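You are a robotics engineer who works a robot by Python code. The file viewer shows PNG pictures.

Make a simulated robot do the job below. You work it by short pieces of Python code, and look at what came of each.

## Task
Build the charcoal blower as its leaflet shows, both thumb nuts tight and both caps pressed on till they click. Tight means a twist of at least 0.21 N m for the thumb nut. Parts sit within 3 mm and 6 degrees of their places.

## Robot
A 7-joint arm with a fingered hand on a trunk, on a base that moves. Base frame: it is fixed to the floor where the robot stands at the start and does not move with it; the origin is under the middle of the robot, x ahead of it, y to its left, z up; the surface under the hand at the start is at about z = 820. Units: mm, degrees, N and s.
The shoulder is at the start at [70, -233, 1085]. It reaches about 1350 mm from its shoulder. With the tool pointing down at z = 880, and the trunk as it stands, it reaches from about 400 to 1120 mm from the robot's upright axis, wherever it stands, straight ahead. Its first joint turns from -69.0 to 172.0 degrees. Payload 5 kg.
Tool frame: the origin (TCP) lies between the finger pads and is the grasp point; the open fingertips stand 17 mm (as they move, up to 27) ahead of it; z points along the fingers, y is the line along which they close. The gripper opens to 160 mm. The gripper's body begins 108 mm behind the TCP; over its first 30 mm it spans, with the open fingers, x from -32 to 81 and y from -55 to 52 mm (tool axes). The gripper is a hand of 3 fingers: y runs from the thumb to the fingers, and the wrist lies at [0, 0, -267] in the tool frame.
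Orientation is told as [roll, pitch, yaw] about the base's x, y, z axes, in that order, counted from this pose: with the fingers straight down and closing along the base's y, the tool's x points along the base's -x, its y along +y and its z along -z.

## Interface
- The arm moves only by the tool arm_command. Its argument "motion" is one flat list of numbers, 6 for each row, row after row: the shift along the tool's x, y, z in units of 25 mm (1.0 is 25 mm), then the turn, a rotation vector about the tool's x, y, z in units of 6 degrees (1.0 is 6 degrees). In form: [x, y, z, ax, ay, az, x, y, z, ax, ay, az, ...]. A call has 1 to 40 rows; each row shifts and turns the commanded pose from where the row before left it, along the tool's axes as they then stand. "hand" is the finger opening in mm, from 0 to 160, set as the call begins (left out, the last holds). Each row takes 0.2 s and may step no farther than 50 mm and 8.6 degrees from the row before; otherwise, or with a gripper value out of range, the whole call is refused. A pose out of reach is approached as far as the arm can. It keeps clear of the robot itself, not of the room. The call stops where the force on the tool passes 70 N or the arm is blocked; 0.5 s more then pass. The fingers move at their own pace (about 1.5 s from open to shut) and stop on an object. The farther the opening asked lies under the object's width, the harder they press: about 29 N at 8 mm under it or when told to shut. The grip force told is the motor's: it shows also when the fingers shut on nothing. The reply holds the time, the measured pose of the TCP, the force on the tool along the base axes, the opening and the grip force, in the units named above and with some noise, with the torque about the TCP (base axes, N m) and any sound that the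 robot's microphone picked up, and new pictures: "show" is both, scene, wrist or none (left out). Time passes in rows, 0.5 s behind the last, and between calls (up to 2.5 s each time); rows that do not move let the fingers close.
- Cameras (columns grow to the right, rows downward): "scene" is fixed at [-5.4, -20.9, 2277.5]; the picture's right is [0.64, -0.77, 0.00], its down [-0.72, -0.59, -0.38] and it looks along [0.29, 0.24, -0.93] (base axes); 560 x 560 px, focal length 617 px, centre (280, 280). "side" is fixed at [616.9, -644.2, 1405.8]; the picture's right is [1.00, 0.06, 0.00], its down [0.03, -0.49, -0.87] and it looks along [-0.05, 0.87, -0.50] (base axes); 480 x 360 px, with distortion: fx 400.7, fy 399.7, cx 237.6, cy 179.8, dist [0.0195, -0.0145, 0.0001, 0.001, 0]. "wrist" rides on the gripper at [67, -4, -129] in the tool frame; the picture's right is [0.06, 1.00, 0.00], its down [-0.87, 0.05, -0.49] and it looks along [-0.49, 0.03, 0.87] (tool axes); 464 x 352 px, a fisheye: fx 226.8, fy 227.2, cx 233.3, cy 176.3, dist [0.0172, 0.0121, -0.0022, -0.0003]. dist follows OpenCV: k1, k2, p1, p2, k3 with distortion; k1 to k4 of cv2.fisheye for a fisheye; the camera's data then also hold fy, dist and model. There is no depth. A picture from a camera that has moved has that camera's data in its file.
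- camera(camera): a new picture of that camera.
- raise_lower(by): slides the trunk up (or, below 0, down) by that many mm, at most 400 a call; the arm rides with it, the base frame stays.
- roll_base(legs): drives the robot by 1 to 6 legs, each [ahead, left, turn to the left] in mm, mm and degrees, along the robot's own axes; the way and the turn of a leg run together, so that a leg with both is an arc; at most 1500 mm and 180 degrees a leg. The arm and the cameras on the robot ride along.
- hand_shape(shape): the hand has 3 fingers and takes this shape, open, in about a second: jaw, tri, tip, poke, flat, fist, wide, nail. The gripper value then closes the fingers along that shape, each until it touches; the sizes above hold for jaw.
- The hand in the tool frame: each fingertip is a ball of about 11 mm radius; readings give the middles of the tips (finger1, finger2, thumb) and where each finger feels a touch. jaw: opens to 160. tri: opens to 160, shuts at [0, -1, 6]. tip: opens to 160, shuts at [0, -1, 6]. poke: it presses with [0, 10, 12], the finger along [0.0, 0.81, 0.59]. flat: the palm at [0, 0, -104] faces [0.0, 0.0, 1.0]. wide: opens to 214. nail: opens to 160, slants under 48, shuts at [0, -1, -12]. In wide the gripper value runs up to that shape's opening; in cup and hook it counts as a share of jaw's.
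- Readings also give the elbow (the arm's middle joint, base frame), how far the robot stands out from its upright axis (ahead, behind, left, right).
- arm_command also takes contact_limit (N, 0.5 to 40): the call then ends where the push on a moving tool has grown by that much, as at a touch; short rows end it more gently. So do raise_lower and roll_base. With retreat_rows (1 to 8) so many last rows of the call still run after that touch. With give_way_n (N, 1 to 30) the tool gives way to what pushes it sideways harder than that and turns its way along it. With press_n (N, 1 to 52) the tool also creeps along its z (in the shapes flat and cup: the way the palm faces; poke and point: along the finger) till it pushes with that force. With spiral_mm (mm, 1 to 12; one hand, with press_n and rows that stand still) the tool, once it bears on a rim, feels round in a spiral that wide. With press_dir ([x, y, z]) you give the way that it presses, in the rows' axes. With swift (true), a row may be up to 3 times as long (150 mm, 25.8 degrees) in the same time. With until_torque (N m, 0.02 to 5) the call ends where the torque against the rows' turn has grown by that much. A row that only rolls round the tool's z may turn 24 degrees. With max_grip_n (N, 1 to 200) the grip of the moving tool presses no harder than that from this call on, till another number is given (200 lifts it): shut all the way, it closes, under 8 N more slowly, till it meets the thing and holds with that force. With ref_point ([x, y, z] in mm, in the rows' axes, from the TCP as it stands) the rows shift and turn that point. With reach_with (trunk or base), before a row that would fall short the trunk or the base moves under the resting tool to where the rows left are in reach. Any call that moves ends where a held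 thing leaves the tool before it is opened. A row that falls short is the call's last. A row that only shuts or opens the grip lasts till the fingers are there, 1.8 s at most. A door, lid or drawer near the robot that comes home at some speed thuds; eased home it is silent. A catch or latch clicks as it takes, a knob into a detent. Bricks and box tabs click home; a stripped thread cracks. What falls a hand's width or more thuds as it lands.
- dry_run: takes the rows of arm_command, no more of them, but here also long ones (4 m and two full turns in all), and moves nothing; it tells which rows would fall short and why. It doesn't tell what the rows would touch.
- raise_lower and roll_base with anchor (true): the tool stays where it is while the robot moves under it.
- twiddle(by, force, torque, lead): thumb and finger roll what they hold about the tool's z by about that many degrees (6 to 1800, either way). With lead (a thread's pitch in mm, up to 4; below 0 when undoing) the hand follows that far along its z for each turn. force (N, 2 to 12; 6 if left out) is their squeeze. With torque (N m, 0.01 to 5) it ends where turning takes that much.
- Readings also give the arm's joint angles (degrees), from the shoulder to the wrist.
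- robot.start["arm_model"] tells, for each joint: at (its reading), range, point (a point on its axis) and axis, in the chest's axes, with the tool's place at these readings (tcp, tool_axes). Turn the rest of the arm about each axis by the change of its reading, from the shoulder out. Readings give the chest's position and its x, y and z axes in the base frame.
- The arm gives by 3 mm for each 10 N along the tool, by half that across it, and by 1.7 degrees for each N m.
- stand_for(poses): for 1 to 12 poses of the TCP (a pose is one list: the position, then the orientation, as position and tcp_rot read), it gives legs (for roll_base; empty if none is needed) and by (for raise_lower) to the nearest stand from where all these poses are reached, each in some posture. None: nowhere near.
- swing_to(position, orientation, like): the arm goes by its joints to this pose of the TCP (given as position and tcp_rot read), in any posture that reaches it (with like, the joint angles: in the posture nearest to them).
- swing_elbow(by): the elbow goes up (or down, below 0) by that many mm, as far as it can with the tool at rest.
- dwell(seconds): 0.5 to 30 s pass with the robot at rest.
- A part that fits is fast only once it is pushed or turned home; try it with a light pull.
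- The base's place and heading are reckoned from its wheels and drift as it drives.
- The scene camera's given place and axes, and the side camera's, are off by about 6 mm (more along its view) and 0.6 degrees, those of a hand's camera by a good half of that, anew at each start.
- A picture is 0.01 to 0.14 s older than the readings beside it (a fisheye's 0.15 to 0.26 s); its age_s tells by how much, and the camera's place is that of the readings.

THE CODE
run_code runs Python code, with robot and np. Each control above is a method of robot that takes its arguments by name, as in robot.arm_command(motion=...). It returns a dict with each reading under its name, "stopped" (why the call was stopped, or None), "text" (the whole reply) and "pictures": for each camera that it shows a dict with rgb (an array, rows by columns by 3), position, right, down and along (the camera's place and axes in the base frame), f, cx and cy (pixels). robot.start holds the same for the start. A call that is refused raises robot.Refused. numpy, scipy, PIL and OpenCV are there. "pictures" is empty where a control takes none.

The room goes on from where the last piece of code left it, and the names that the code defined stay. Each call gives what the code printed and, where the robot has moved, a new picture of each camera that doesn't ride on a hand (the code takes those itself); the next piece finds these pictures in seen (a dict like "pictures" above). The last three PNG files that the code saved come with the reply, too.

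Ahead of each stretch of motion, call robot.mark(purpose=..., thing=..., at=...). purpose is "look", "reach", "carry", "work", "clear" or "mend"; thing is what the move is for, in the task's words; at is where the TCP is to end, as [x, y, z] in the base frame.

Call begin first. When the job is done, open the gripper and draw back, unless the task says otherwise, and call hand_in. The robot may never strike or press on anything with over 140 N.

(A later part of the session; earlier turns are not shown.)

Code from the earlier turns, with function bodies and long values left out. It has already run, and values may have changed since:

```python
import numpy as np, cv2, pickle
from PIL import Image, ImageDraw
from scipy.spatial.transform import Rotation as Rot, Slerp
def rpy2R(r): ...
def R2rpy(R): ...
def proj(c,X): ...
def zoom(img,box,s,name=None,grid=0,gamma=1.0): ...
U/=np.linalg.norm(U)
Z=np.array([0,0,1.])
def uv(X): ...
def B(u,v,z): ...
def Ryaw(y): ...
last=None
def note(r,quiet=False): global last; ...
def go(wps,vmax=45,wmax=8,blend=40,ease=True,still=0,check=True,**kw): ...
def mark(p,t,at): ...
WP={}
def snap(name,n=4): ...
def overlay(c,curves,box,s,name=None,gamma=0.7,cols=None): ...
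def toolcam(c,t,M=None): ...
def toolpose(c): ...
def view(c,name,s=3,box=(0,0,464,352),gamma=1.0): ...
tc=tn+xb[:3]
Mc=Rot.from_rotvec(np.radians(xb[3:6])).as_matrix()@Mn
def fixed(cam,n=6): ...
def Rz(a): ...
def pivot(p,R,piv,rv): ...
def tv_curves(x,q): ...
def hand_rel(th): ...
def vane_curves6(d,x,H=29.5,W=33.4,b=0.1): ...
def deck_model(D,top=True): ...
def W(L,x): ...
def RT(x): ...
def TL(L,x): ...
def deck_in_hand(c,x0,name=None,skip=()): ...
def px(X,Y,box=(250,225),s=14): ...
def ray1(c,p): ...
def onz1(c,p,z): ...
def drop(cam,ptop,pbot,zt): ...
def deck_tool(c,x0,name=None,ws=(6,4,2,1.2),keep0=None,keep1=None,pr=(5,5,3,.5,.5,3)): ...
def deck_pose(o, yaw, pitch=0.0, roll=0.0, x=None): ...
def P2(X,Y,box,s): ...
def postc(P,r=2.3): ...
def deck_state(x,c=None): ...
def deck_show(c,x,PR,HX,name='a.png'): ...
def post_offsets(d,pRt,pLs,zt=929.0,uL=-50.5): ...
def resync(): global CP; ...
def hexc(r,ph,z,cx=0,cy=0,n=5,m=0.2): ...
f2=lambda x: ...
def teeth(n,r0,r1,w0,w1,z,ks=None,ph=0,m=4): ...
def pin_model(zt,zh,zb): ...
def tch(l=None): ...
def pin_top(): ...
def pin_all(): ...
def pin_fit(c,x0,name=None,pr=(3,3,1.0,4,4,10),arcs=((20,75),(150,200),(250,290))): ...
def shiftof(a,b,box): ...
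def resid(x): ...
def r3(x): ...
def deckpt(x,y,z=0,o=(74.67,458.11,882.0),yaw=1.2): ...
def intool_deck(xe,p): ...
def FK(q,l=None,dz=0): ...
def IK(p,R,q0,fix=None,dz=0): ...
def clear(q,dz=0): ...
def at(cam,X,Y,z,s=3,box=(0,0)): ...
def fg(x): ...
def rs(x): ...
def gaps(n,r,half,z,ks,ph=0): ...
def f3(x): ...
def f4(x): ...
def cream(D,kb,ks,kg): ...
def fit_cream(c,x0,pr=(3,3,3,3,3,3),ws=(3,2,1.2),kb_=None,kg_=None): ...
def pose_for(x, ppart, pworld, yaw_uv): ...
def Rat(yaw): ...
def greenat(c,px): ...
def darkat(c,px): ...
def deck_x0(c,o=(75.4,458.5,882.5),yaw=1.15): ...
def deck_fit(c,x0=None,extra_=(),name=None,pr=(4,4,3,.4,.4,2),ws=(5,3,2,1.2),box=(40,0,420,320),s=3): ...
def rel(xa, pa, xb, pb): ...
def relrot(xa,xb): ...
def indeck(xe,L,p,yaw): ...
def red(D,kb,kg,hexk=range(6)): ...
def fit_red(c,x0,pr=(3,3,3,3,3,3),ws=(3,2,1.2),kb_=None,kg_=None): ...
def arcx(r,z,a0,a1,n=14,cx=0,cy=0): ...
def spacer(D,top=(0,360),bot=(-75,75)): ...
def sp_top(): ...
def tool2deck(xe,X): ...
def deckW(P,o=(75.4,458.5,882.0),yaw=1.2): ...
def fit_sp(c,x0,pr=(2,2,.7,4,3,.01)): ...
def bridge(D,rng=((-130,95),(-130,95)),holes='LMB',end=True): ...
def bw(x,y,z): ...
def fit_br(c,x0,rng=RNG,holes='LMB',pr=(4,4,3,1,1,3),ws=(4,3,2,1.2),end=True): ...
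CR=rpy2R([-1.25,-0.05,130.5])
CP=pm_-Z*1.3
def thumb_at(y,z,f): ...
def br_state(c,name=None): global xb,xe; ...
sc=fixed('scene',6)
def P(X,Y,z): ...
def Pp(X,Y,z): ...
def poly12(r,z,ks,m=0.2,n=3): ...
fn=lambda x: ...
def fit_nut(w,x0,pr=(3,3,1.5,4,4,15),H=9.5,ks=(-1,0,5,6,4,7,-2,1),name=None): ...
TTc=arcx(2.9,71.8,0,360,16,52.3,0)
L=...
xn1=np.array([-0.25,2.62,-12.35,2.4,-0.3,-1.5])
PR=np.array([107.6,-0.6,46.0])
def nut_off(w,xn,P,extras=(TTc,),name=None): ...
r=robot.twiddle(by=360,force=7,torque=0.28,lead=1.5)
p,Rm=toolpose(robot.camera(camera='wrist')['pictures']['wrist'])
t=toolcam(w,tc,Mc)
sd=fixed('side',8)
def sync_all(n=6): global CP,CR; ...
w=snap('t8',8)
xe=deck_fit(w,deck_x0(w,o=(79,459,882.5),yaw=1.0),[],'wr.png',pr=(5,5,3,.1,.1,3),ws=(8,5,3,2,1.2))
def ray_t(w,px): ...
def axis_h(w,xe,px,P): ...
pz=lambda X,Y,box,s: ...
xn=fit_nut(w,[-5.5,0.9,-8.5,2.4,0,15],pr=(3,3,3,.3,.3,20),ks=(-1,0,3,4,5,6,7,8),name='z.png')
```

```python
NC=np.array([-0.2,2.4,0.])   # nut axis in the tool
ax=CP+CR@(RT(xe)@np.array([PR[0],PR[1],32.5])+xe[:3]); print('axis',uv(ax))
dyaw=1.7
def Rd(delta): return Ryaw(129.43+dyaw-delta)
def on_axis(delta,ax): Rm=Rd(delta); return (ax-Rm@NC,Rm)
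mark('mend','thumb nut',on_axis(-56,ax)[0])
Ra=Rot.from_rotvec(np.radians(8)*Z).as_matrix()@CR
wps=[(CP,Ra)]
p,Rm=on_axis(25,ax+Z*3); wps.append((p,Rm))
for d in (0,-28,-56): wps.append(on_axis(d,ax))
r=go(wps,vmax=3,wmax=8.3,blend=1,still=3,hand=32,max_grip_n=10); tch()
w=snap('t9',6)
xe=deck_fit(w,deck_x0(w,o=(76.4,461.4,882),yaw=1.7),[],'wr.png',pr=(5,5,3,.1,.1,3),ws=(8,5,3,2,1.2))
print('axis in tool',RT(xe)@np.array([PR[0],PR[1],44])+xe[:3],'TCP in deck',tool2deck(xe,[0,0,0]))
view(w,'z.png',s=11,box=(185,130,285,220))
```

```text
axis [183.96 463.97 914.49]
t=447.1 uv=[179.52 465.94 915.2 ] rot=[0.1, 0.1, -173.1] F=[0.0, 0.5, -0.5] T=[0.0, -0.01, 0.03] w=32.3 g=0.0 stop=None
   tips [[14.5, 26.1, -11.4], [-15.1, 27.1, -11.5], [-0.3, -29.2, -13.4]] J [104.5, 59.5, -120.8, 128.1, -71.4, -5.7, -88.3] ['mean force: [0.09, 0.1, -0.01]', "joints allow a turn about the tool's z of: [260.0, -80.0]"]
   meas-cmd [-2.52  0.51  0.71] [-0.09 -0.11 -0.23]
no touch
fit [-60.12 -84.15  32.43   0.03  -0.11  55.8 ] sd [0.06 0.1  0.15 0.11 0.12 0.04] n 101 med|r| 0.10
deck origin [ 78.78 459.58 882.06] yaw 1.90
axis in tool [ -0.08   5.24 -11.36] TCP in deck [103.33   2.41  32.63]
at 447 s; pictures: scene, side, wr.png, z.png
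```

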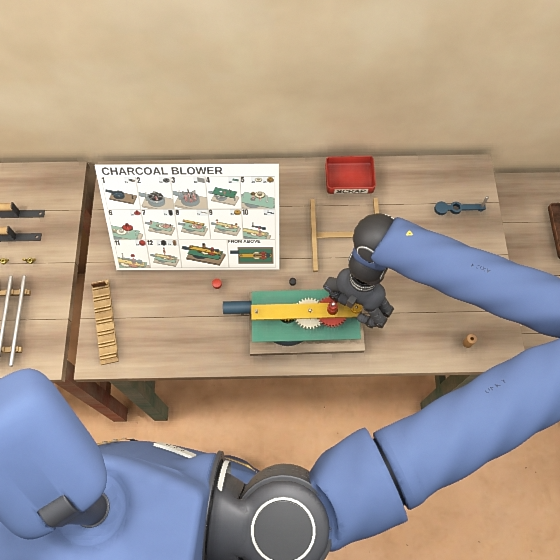

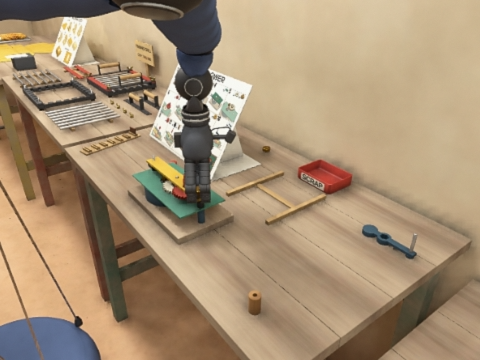

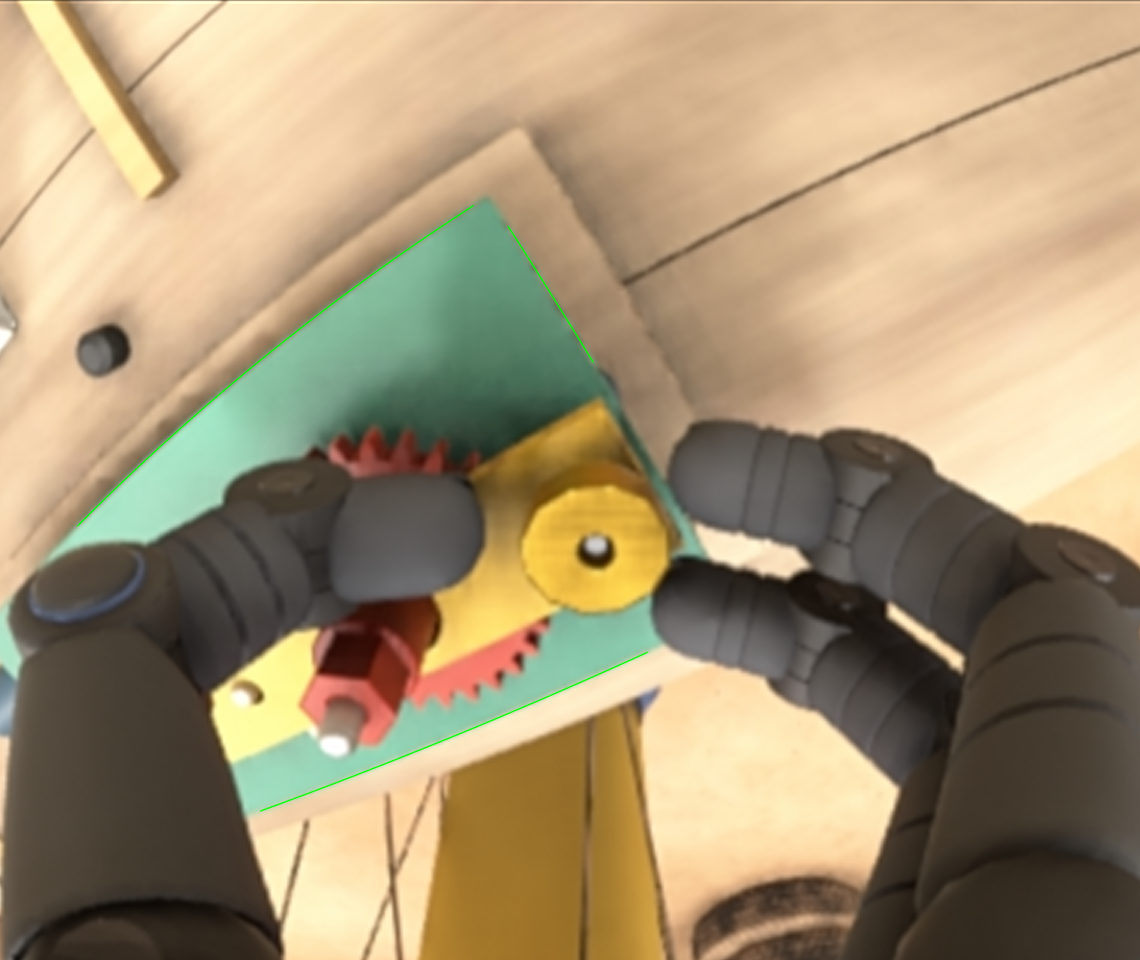

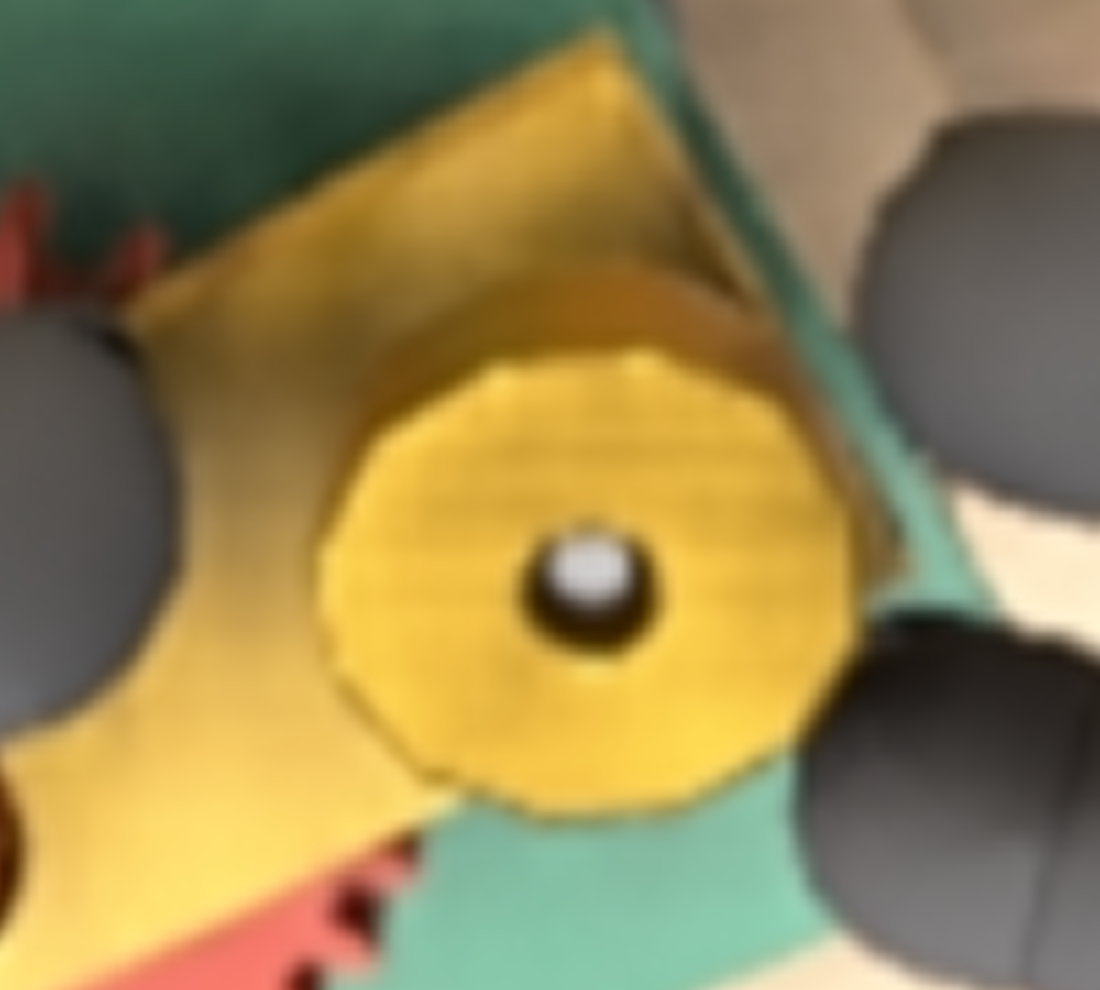

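```python
def roll(deg,step=20,pre=1,post=0,first=None,quiet=True,**kw):
    global CP,CR
    k=int(np.ceil(abs(deg)/step)); rows=[0.]*6*pre+[0,0,0,0,0,deg/6/k]*k+[0.]*6*post
    if first is not None: rows=list(np.array(first)/25)+[0,0,0]+rows
    r=robot.arm_command(motion=[float(a) for a in rows],ref_point=[float(a) for a in NC],**kw)
    if first is not None: CP=CP+CR@np.array(first)
    a=CP+CR@NC
    if r['stopped']: CR=Ryaw(r['tcp_rot'][2])
    else: CR=CR@Rot.from_rotvec([0,0,np.radians(deg)]).as_matrix()
    CP=a-CR@NC
    note(r,True)
    am=uv(np.array(r['position'])+rpy2R(r['tcp_rot'])@NC)
    print('t=%.1f axis'%r['t'],np.round(am,1),'yaw %.1f'%r['tcp_rot'][2],'F',np.round(uv(r.get('mean force',r['contact_force'])),1),'T',r['torque'],'w',r['grip_width'],'g',r['grasp_force'],r['stopped'],r.get('sound',''), r.get('touch',''))
    return r
mark('work','thumb nut',CP)
r=roll(98,step=17,pre=2,post=3,first=[0.1,2.4,0],hand=0,max_grip_n=10,until_torque=0.2,press_n=2)
print(r['text'])
w=snap('t10',6); view(w,'z.png',s=11,box=(185,130,285,220)); view(w,'wr.png',s=3)
```

```text
t=449.8 axis [184.2 463.5 914.3] yaw 88.6 F [-3.7  0.4  2.2] T [-0.03, 0.0, -0.02] w 14.7 g 10.2 None  [[8.3, 10.2, -12.2], [-9.1, 10.2, -12.2], [-0.2, -11.0, -14.2]]
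t: 449.8
position: [477.4, 151.9, 914.3]
tcp_rot: [0.0, -0.1, 88.6]
contact_force: [-1.9, 3.0, 2.1]
mean force: [-2.1, 3.11, 2.17]
torque: [-0.03, 0.0, -0.02]
grip_width: 14.7
grasp_force: 10.2
shape: nail
fingertips: [[14.5, 15.9, -11.6], [-15.1, 17.5, -11.2], [-0.5, -20.9, -14.3]]
touch: [[8.3, 10.2, -12.2], [-9.1, 10.2, -12.2], [-0.2, -11.0, -14.2]]
joint angles: [98.8, 61.7, -113.2, 127.6, -75.2, -6.3, 8.4]
elbow: [503.1, -256.5, 1389.0]
joints allow a turn about the tool's z of: [160.0, -180.0]
trunk travel left (down, up): [-751.0, 189.0]
robot x, y, heading: [-185.9, 144.0, 32.8]
stands out: [642.0, 280.0, 280.0, 807.0]
chest position: [-180.5, 142.3, 1359.9]
chest axes: [[0.8409, 0.5412, -0.0034], [-0.5412, 0.8409, 0.0046], [0.0054, -0.002, 1.0]]
at 450 s; pictures: scene, side, z.png, wr.png
```

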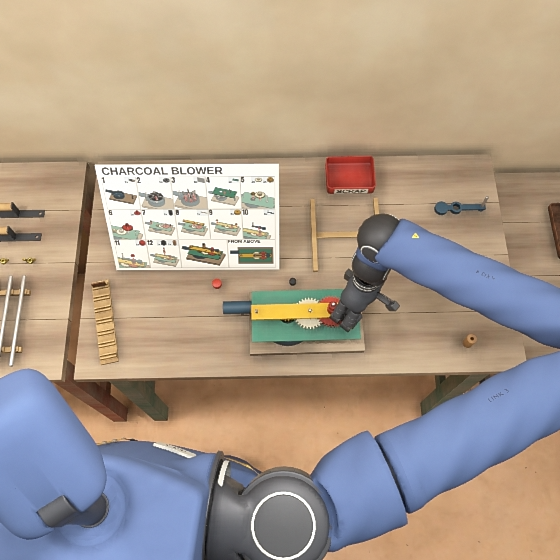

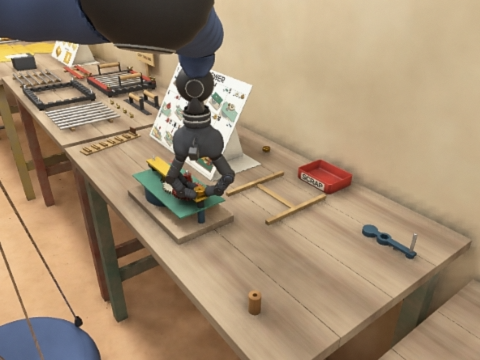

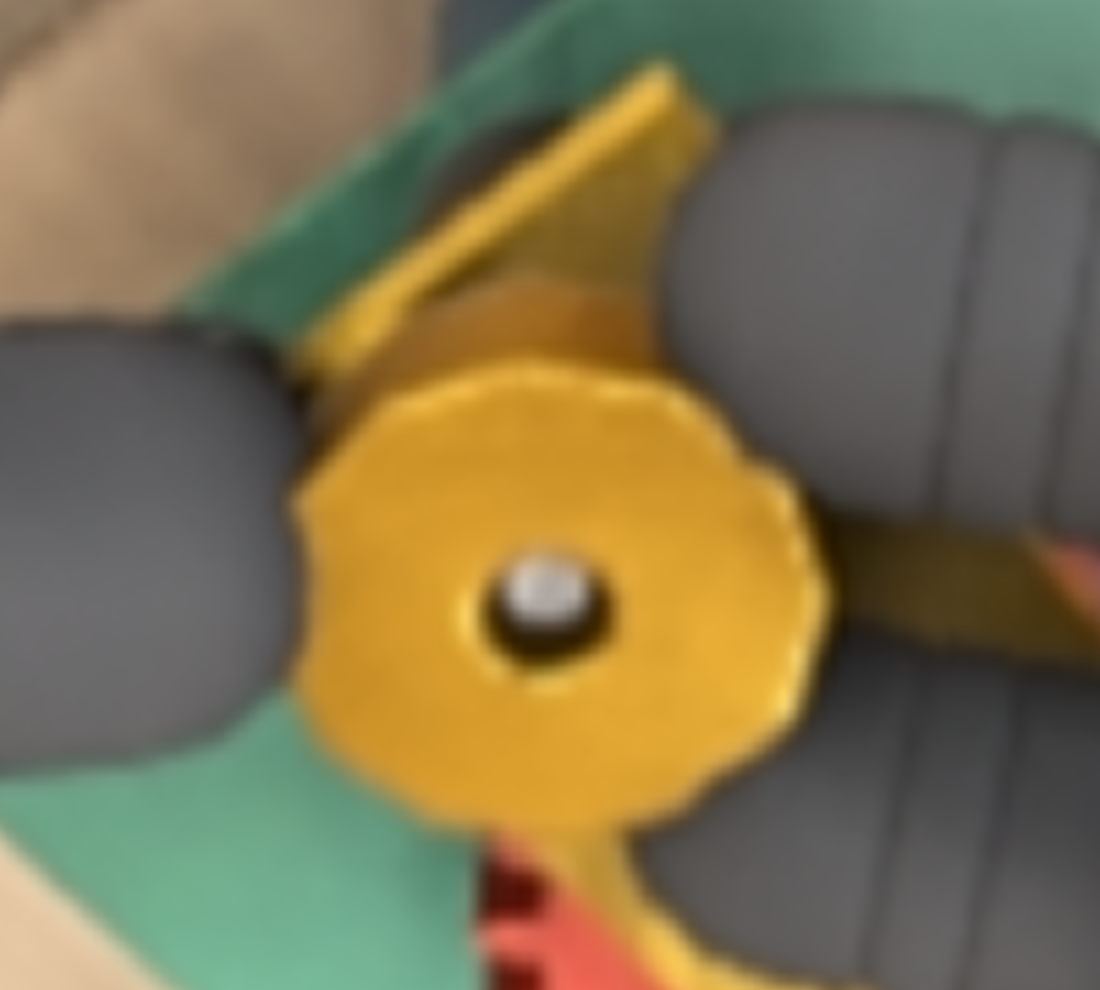

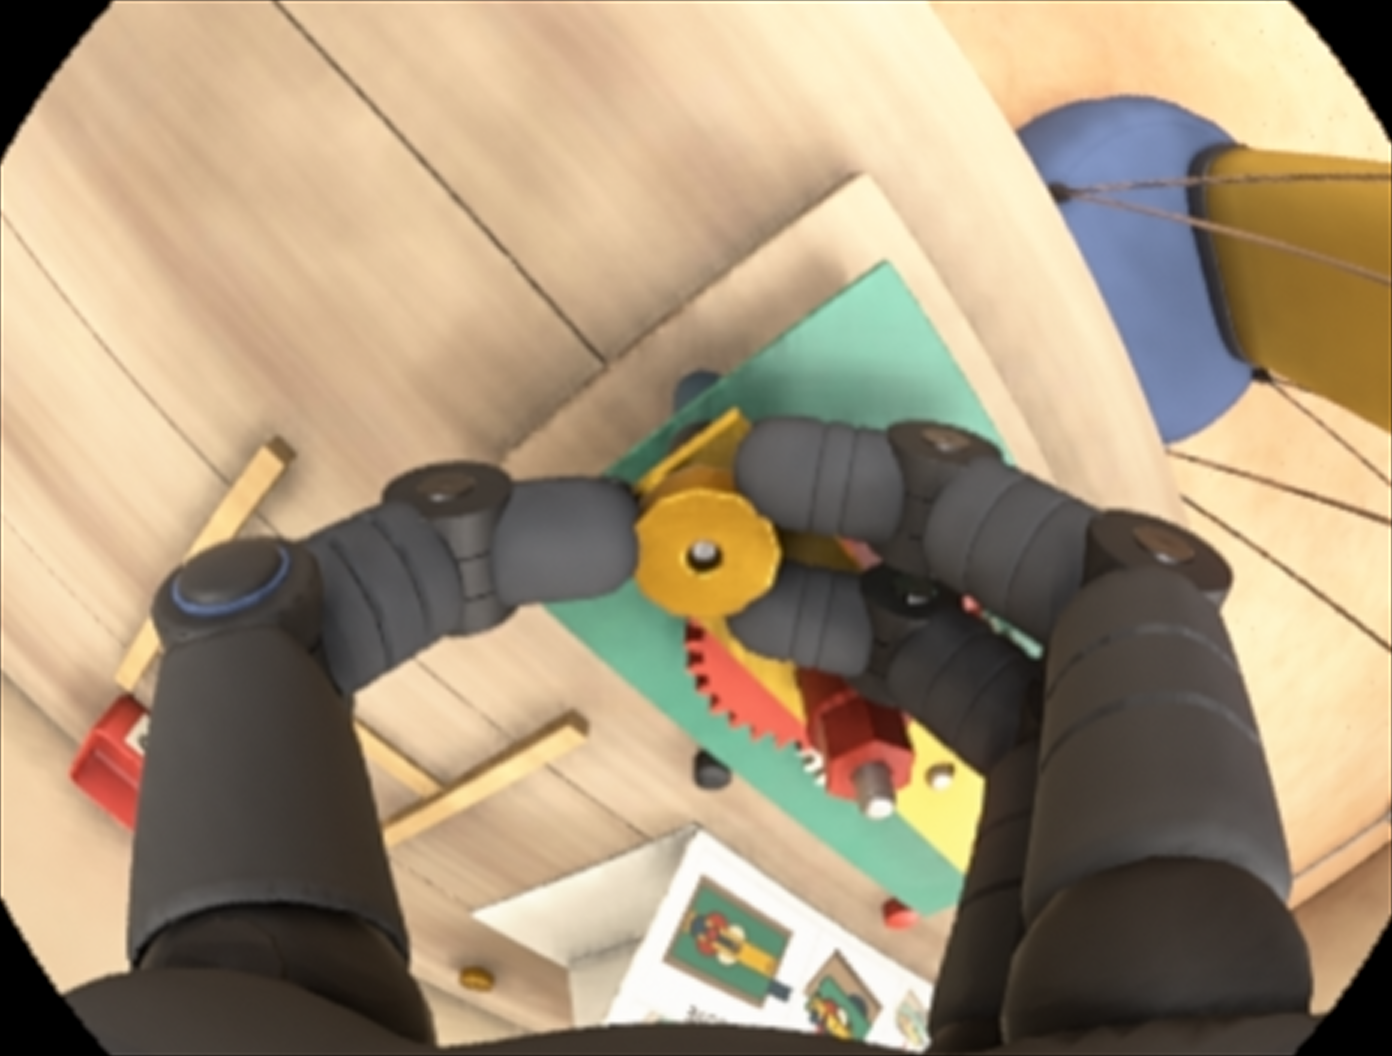

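```python
def stroke(deg=100,grip=10,tq=0.2,first=None,press=2,post=2):
    roll(-deg,step=24,pre=1,hand=31,first=first)
    return roll(deg,step=20,pre=1,post=post,hand=0,max_grip_n=grip,until_torque=tq,press_n=press)
f=CR.T@(-U*0.6+Z*0.3)
crops=[zoom(WP['t10']['rgb'],(215,165,255,205),10)]
for i in range(4):
    r=stroke(100,first=f if i==0 else None)
    w=snap('t11_%d'%i,4); crops.append(zoom(w['rgb'],(215,165,255,205),10))
    if r['stopped']: break
Image.fromarray(np.hstack(crops[:4] if len(crops)<5 else [crops[0],crops[2],crops[3],crops[4]])).save('z.png'); view(w,'wr.png',s=11,box=(185,130,285,220))
```

```text
t=453.0 axis [183.9 462.4 914. ] yaw -170.8 F [0.5 0.1 1. ] T [0.01, -0.03, -0.03] w 31.2 g 0.1 None  
t=456.4 axis [185.2 459.3 911.2] yaw 117.5 F [ 3.8 -4.3  2.6] T [0.01, 0.09, 0.18] w 20.1 g 10.2 stopped in row 6: the torque grew by the amount asked; the commanded pose is now the measured one  [[10.2, 7.4, -12.3], [-21.3, 20.5, 0.0], [-1.2, -15.8, -11.3]]
at 456 s; pictures: scene, side, z.png, wr.png
```

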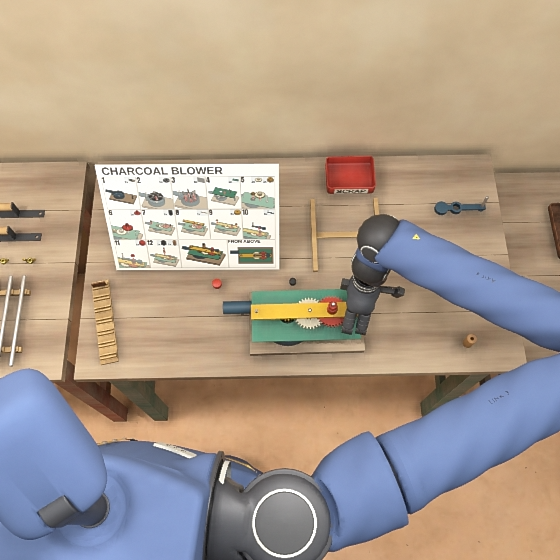

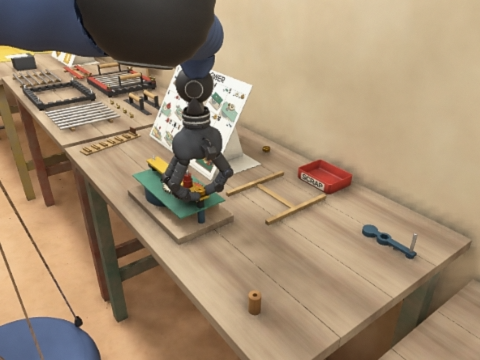

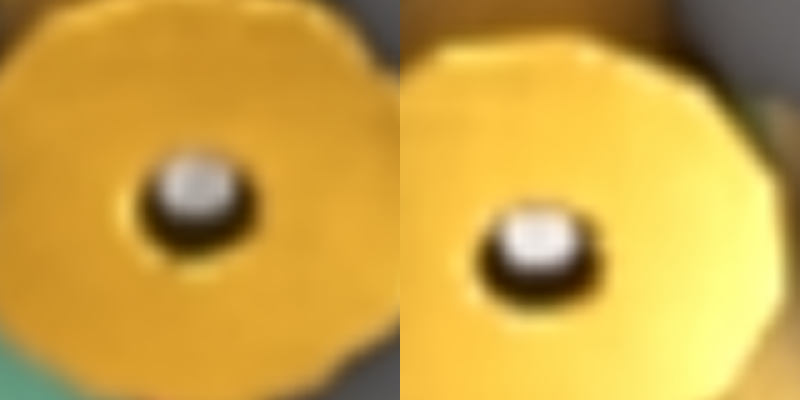

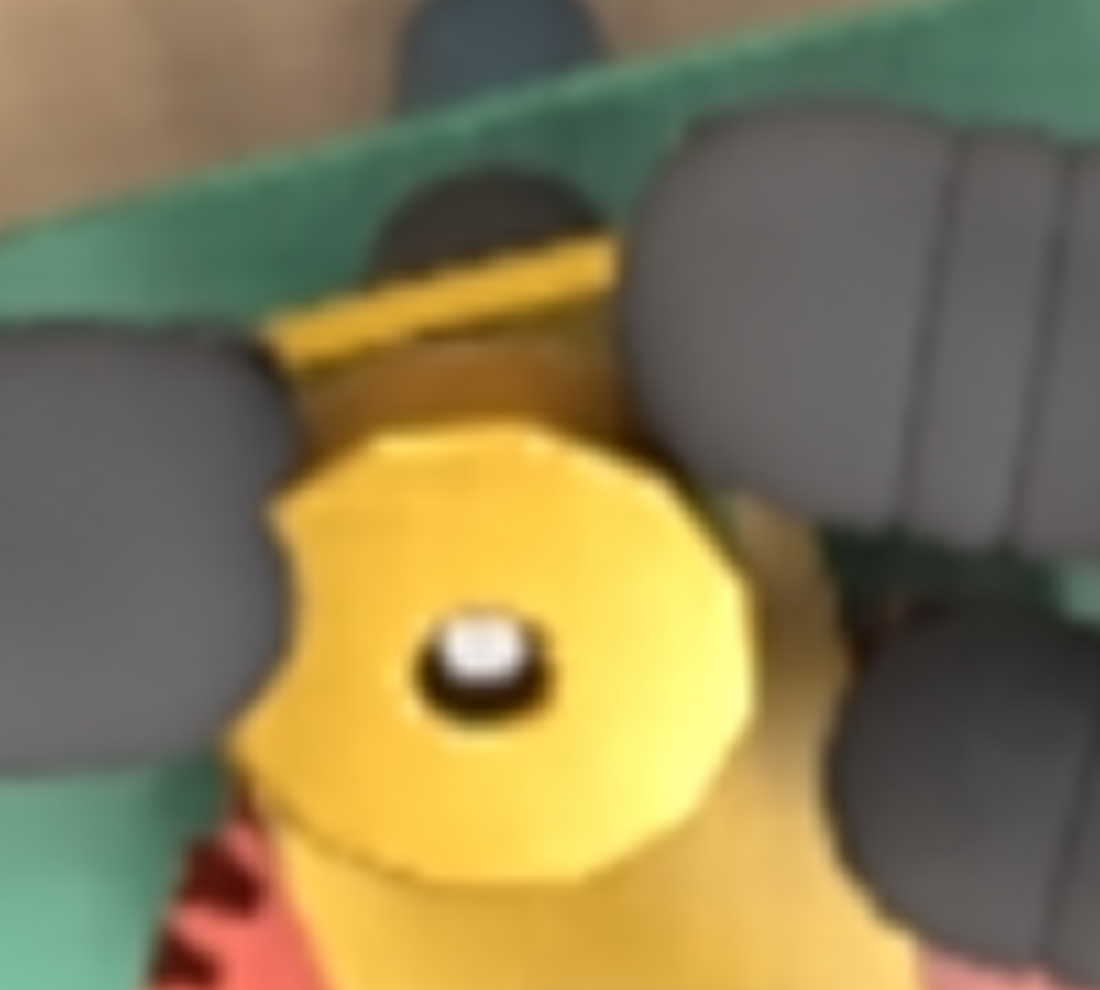

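```python
sync_all(); w=snap('t12',8); print(uv(CP),R2rpy(CR))
xe=deck_fit(w,deck_x0(w,o=(76.4,460,882),yaw=1.7),[TTc],'wr.png',pr=(5,5,3,.1,.1,3),ws=(8,5,3,2,1.2))
print('axis in tool',RT(xe)@np.array([PR[0],PR[1],44])+xe[:3],'TCP in deck',tool2deck(xe,[0,0,0]))
print('hole',axis_h(w,xe,pz(484,672,(185,130),11),PR))
ax=CP+CR@(RT(xe)@np.array([PR[0],PR[1],33.5])+xe[:3]); print('axis',uv(ax))
```

```text
[187.27 463.85 912.45] [  0.15   0.13 117.5 ]
fit [-104.7    33.16   29.46    0.17    0.11  -18.45] sd [0.13 0.07 0.12 0.08 0.09 0.06] n 111 med|r| 0.11
deck origin [ 78.02 452.98 882.84] yaw 6.51
axis in tool [ -2.5   -0.18 -14.78] TCP in deck [109.88  -1.6   29.22]
hole [-0.03 -0.09 48.93]
axis [184.87 464.58 916.72]
at 456 s; pictures: wr.png
```

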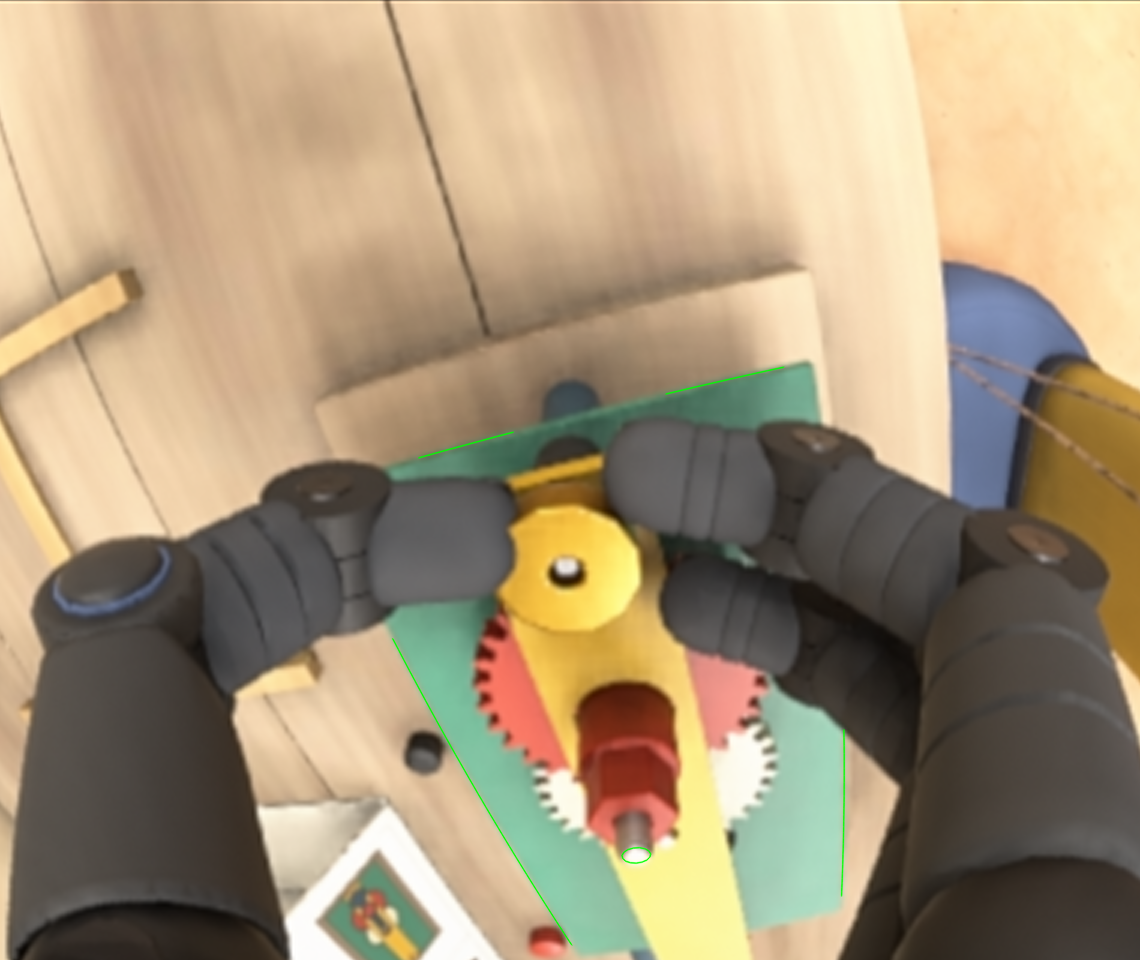

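```python
sc2=fixed('scene',8)
a=zoom(sc['rgb'],(210,270,400,380),4); b=zoom(sc2['rgb'],(210,270,400,380),4)
Image.fromarray(np.vstack([a,b])).save('z.png')
for i in range(3):
    c_=robot.camera(camera='wrist'); p,Rm=toolpose(c_['pictures']['wrist']); print(uv(p),R2rpy(Rm))
print(c_['text'])
```

```text
[187.49 464.23 912.66] [  0.14   0.13 117.49]
[187.49 464.23 912.66] [  0.14   0.13 117.49]
[187.49 464.23 912.66] [  0.14   0.13 117.49]
taken
at 456 s; pictures: z.png
```

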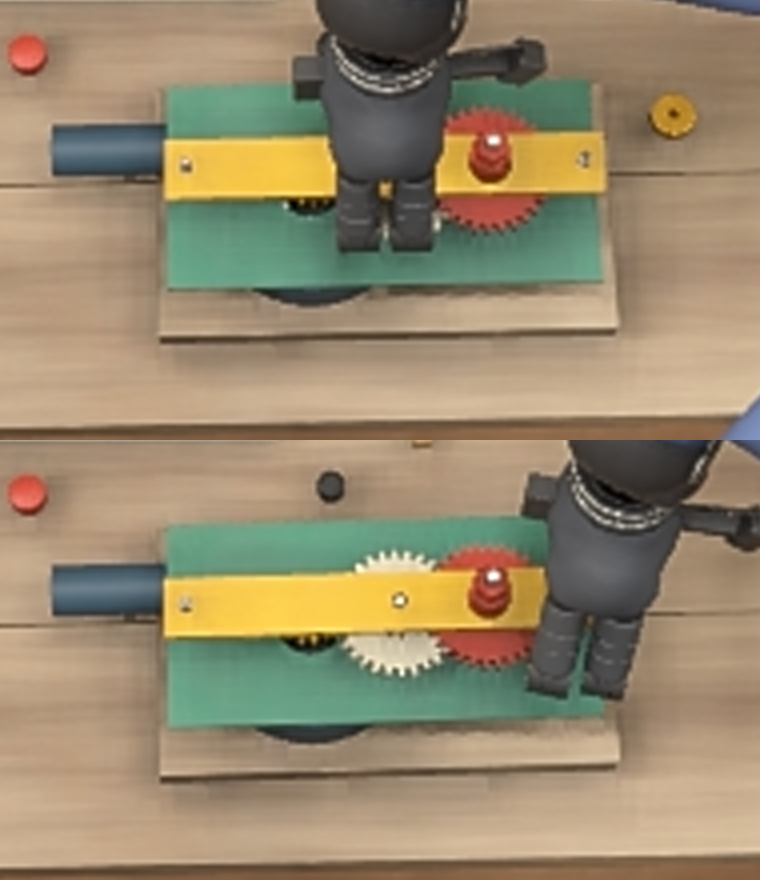

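```python
CP=B(186.9,463.2,912.3); CR=Ryaw(117.5)
ax=B(184.3,464.2,915.6); dyaw=1.8
mark('mend','thumb nut',on_axis(-57,ax)[0])
p,Rm=on_axis(-57,ax); a0=CP+CR@NC
f=CR.T@(ax-a0); print(f)
r=roll(-(129.43+dyaw+57-117.5),step=20,pre=1,post=3,first=f,hand=31)
w=snap('t13',6)
xe=deck_fit(w,deck_x0(w,o=(77,460.5,882),yaw=1.8),[],'wr.png',pr=(5,5,3,.1,.1,3),ws=(8,5,3,2,1.2))
print('axis in tool',RT(xe)@np.array([PR[0],PR[1],44])+xe[:3],'TCP in deck',tool2deck(xe,[0,0,0]))
Image.fromarray(np.hstack([zoom(WP[k]['rgb'],(210,155,265,210),14) for k in ('t9','t13')])).save('z.png')
```

```text
[-2.55 -2.84 -3.3 ]
t=458.6 axis [183.3 464.6 916.2] yaw -172.0 F [ 2.4 -0.   0.2] T [0.01, 0.04, 0.04] w 28.5 g 0.1 None  [[8.9, 15.3, -13.3], None, None]
fit [-58.43 -85.52  33.31  -0.01   0.01  56.96] sd [0.06 0.09 0.13 0.09 0.08 0.03] n 115 med|r| 0.09
deck origin [ 78.93 459.94 882.29] yaw 1.84
axis in tool [ -0.27   5.   -10.72] TCP in deck [103.56   2.35  33.28]
at 459 s; pictures: scene, side, wr.png, z.png
```

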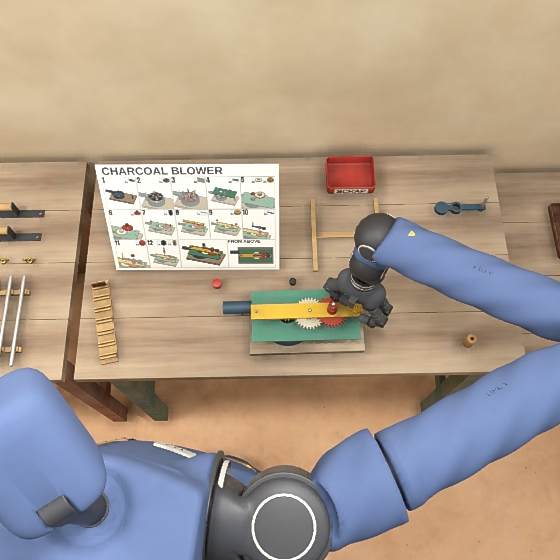

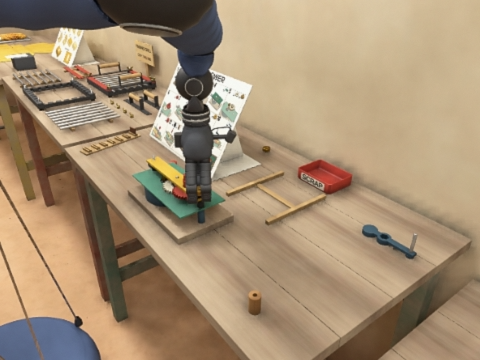

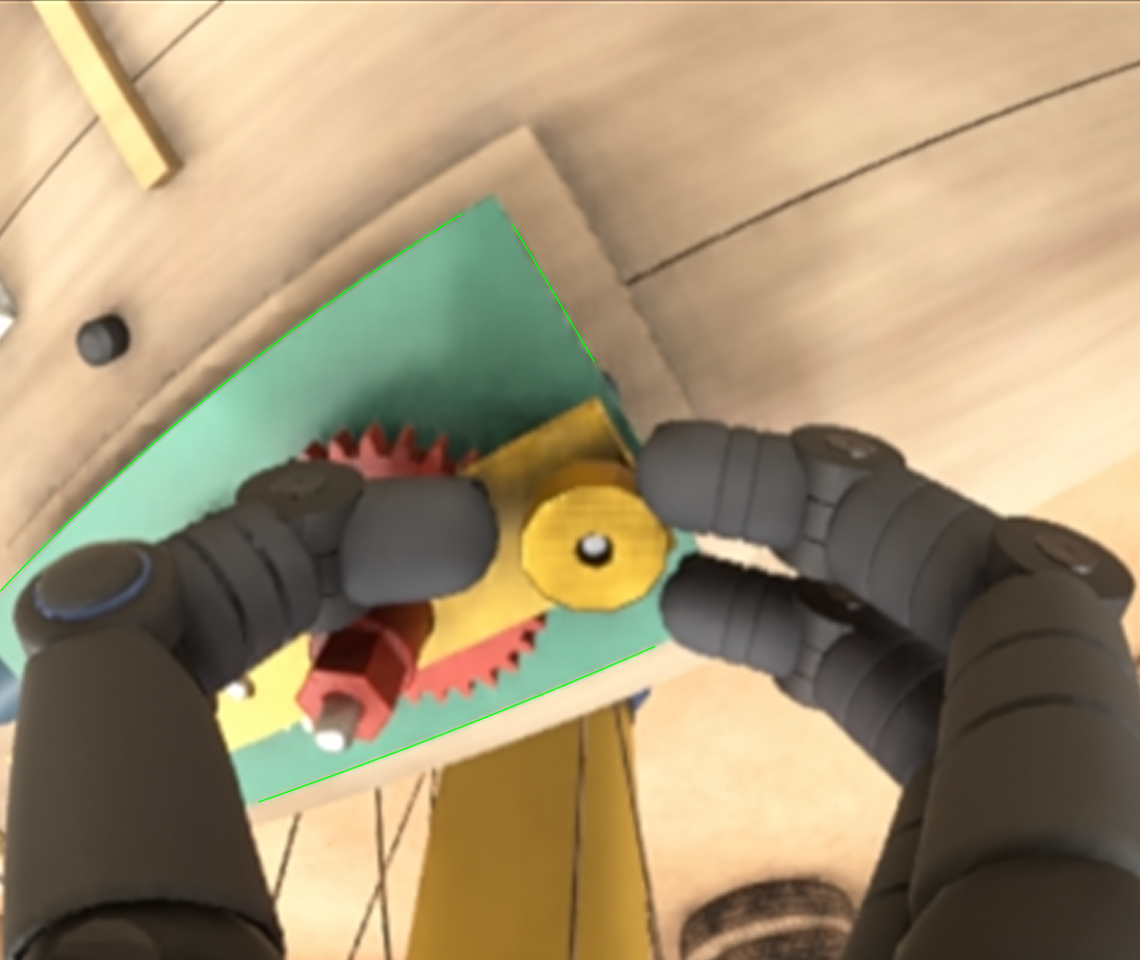

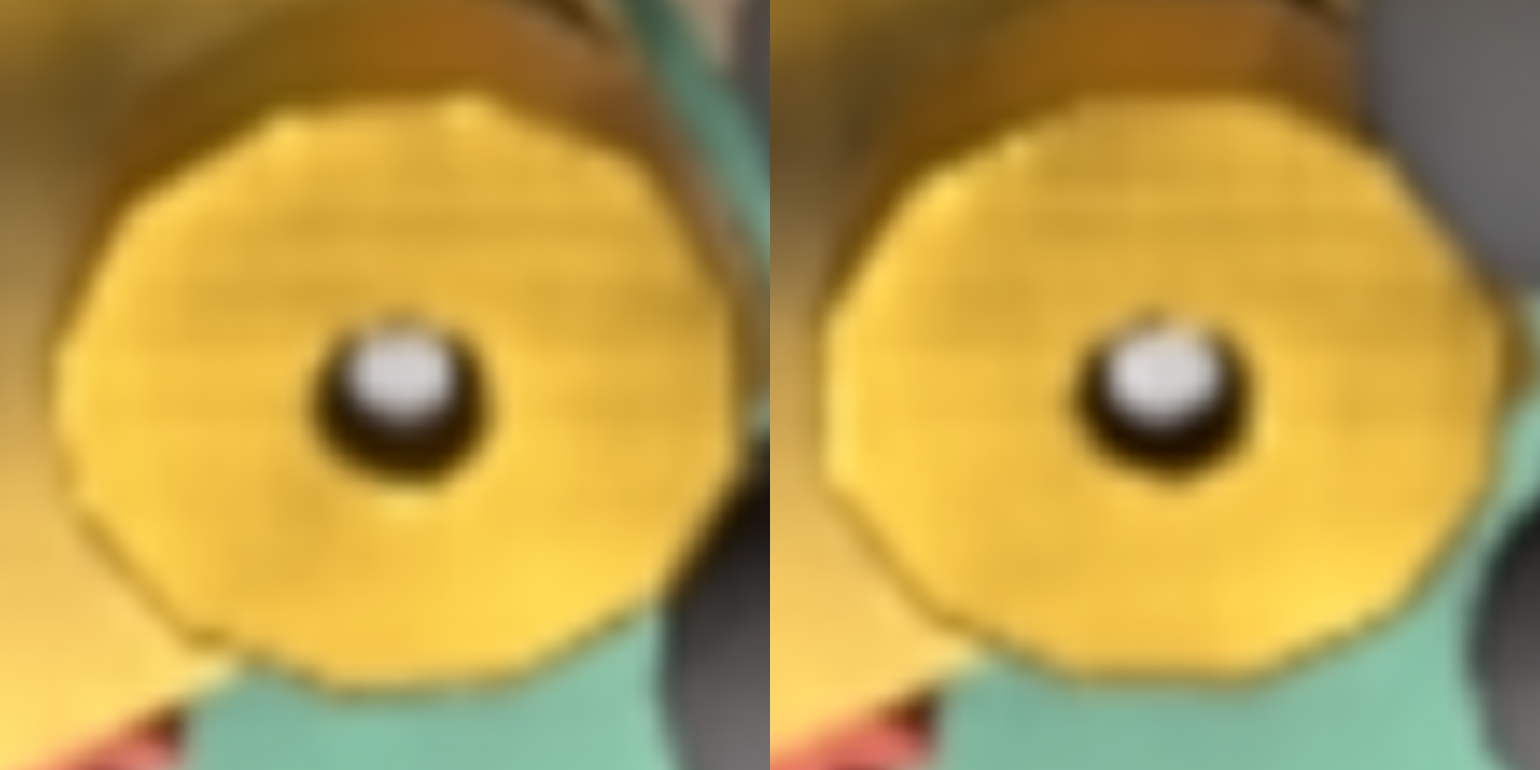

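```python
NC=np.array([0.1,1.2,0.])
mark('work','thumb nut',CP)
r=roll(100,step=20,pre=1,post=2,first=[0.1,2.5,0],hand=0,max_grip_n=10,until_torque=0.2)
def stroke(deg=100,grip=10,tq=0.2,first=None,post=2,op=37,look=None):
    roll(-deg,step=24,pre=1,hand=op,first=first,post=2 if look else 0)
    if look: snap(look,4)
    return roll(deg,step=20,pre=1,post=post,hand=0,max_grip_n=grip,until_torque=tq)
if not r['stopped']:
    r=stroke(100,look='t14')
    if not r['stopped']: r=stroke(100,look='t15')
Image.fromarray(np.hstack([zoom(WP[k]['rgb'],(205,155,260,210),10) for k in ('t13','t14','t15') if k in WP])).save('z.png')
```

```text
t=460.5 axis [185.4 465.3 915.4] yaw 87.7 F [-0.1  3.3  0.2] T [-0.04, 0.03, 0.03] w 16.7 g 9.7 None  [[8.1, 13.4, -11.9], [-10.8, 10.0, -11.9], [1.4, -12.0, -13.2]]
t=463.3 axis [183.7 465.4 915.4] yaw -171.8 F [-0.2 -0.4  0.1] T [-0.02, -0.02, 0.01] w 37.0 g 0.0 None  
t=466.3 axis [183.4 465.1 914.9] yaw 88.0 F [-0.3  3.3  0.7] T [0.0, 0.04, 0.0] w 13.9 g 10.0 None  [[9.3, 10.9, -12.3], [-9.4, 9.8, -12.2], [0.3, -11.6, -12.3]]
t=469.1 axis [184.1 464.5 915.9] yaw -171.8 F [-0.1 -0.  -0.1] T [0.01, 0.01, 0.02] w 35.7 g 0.0 None  
t=471.5 axis [182.9 463.4 915. ] yaw 88.2 F [0.5 0.1 0.5] T [0.02, 0.03, 0.03] w 13.6 g 10.5 None  [[9.2, 9.8, -12.6], [-9.6, 10.5, -10.9], [-0.2, -11.6, -13.1]]
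at 472 s; pictures: scene, side, z.png
```

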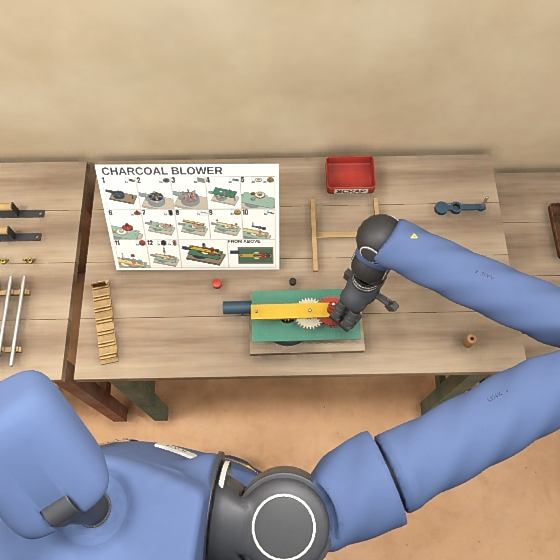

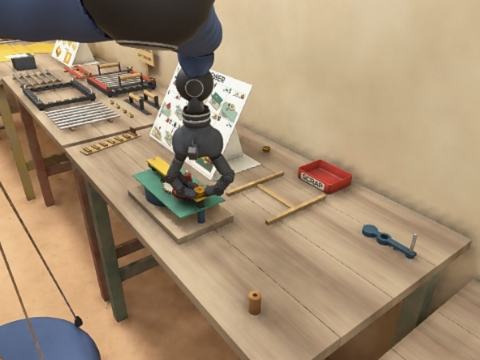

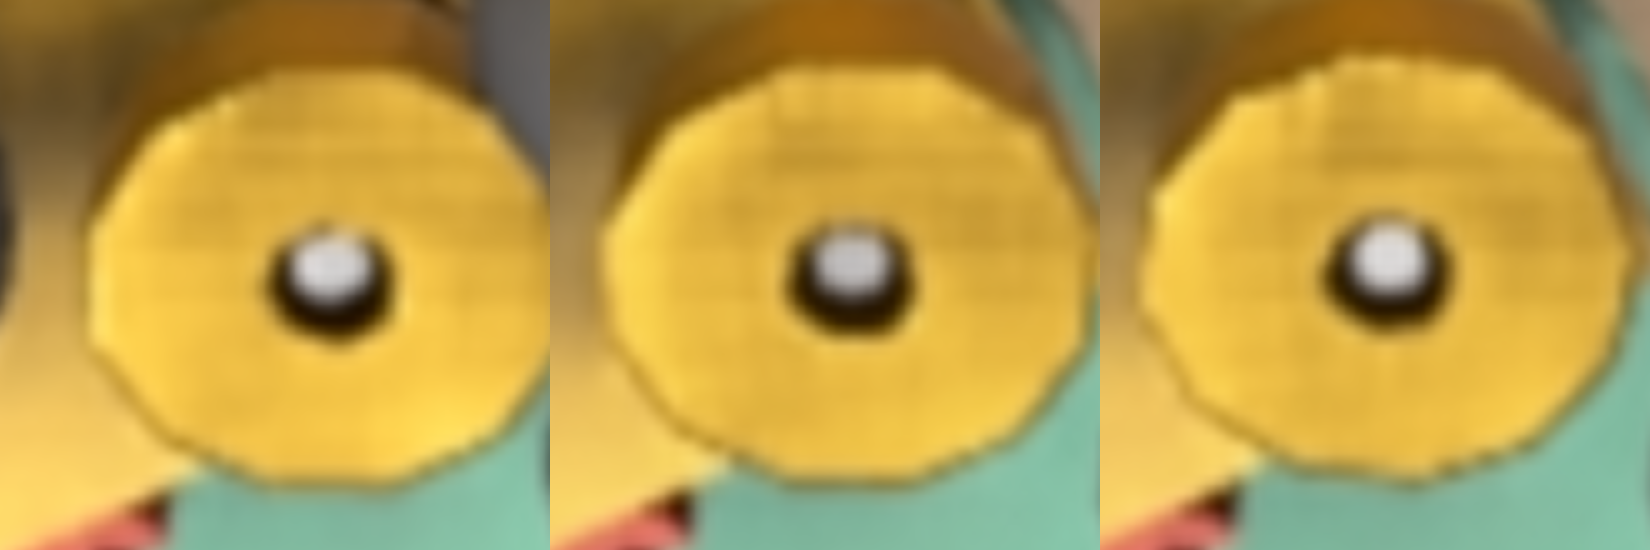

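```python
for i in range(8):
    r=stroke(100,post=0,op=35,look='t16' if i==7 else None)
    F=uv(r['contact_force'])
    if r['stopped'] or np.hypot(F[0],F[1])>7: break
if 't16' in WP: Image.fromarray(np.hstack([zoom(WP[k]['rgb'],(205,150,260,210),10) for k in ('t13','t15','t16')])).save('z.png')
```

```text
t=474.2 axis [184.5 464.  915. ] yaw -171.7 F [-0.4  0.2 -0.4] T [0.02, -0.03, -0.02] w 34.2 g 0.0 None  
t=476.5 axis [184.  463.1 914. ] yaw 88.1 F [ 0.5 -1.  -0.3] T [0.03, 0.0, 0.02] w 13.4 g 7.0 None  [[9.4, 10.4, -11.3], [-10.1, 10.4, -11.0], [-0.2, -11.8, -12.4]]
t=479.2 axis [184.  464.5 915.9] yaw -171.6 F [ 1.  -0.4 -0.4] T [0.0, 0.02, 0.02] w 34.8 g 0.1 None  
t=481.5 axis [183.7 464.7 915.8] yaw 88.1 F [ 0.9 -0.5 -0.4] T [0.01, -0.01, 0.02] w 14.9 g 10.2 None  [[9.1, 10.9, -12.8], [-9.6, 9.4, -11.8], [0.4, -11.4, -12.9]]
t=484.2 axis [185.4 464.3 916.4] yaw -171.7 F [-0.6 -0.1 -0.4] T [0.0, 0.01, -0.01] w 34.2 g 0.1 None  
t=486.5 axis [185.4 463.8 915.1] yaw 88.3 F [ 0.2 -0.  -0.1] T [0.01, 0.0, 0.03] w 14.4 g 9.4 None  [[9.6, 11.7, -11.7], [-9.7, 10.8, -11.7], [0.3, -12.6, -12.7]]
t=489.2 axis [184.1 464.3 915.6] yaw -171.2 F [-0.8 -0.1 -1.1] T [-0.02, 0.02, -0.02] w 34.1 g 0.0 None  
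t=492.0 axis [184.2 463.3 915.5] yaw 88.3 F [ 0.4 -0.   0.3] T [0.04, 0.04, 0.03] w 13.7 g 10.0 None  [[10.2, 10.4, -13.0], [-9.6, 10.7, -11.7], [-0.6, -11.8, -13.3]]
t=494.7 axis [184.2 464.5 915.3] yaw -171.5 F [ 0.  -0.3 -0.2] T [0.02, -0.04, -0.02] w 32.3 g 0.0 None  
t=497.8 axis [183.4 464.3 916. ] yaw 88.3 F [-1.9 -1.3  0.5] T [0.0, 0.02, 0.02] w 13.5 g 6.9 None  [[10.0, 8.5, -11.3], [-7.9, 10.1, -11.3], [-1.1, -13.6, -13.0]]
t=500.6 axis [183.6 464.1 915.4] yaw -171.5 F [-0.5 -0.4  0.5] T [-0.01, 0.01, -0.01] w 33.9 g 0.1 None  
t=503.3 axis [184.5 463.5 914.7] yaw 88.2 F [ 1.  -0.8  0.5] T [0.01, 0.01, 0.05] w 15.3 g 9.6 None  [[9.3, 10.2, -11.8], [-8.3, 10.3, -12.0], [-0.9, -11.6, -13.5]]
t=506.0 axis [183.4 464.  915.2] yaw -171.4 F [0.6 0.8 0.4] T [-0.03, 0.01, 0.03] w 35.8 g 0.2 None  
t=508.3 axis [184.6 464.5 915.7] yaw 88.2 F [ 1.6 -0.4  0.6] T [-0.01, 0.0, 0.04] w 15.3 g 6.8 None  [[7.9, 12.6, -11.5], [-10.2, 10.0, -11.4], [1.1, -11.6, -12.6]]
t=511.4 axis [183.8 464.3 913.9] yaw -171.6 F [-0.1  0.1 -0.1] T [0.02, 0.0, -0.03] w 33.9 g 0.0 None  
t=514.1 axis [183.1 465.1 915.5] yaw 88.3 F [-0.1  1.3 -0.7] T [0.01, -0.02, 0.05] w 14.3 g 9.7 None  [[9.5, 10.3, -11.9], [-9.4, 9.9, -12.4], [-0.8, -12.1, -12.8]]
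at 514 s; pictures: scene, side, z.png
```

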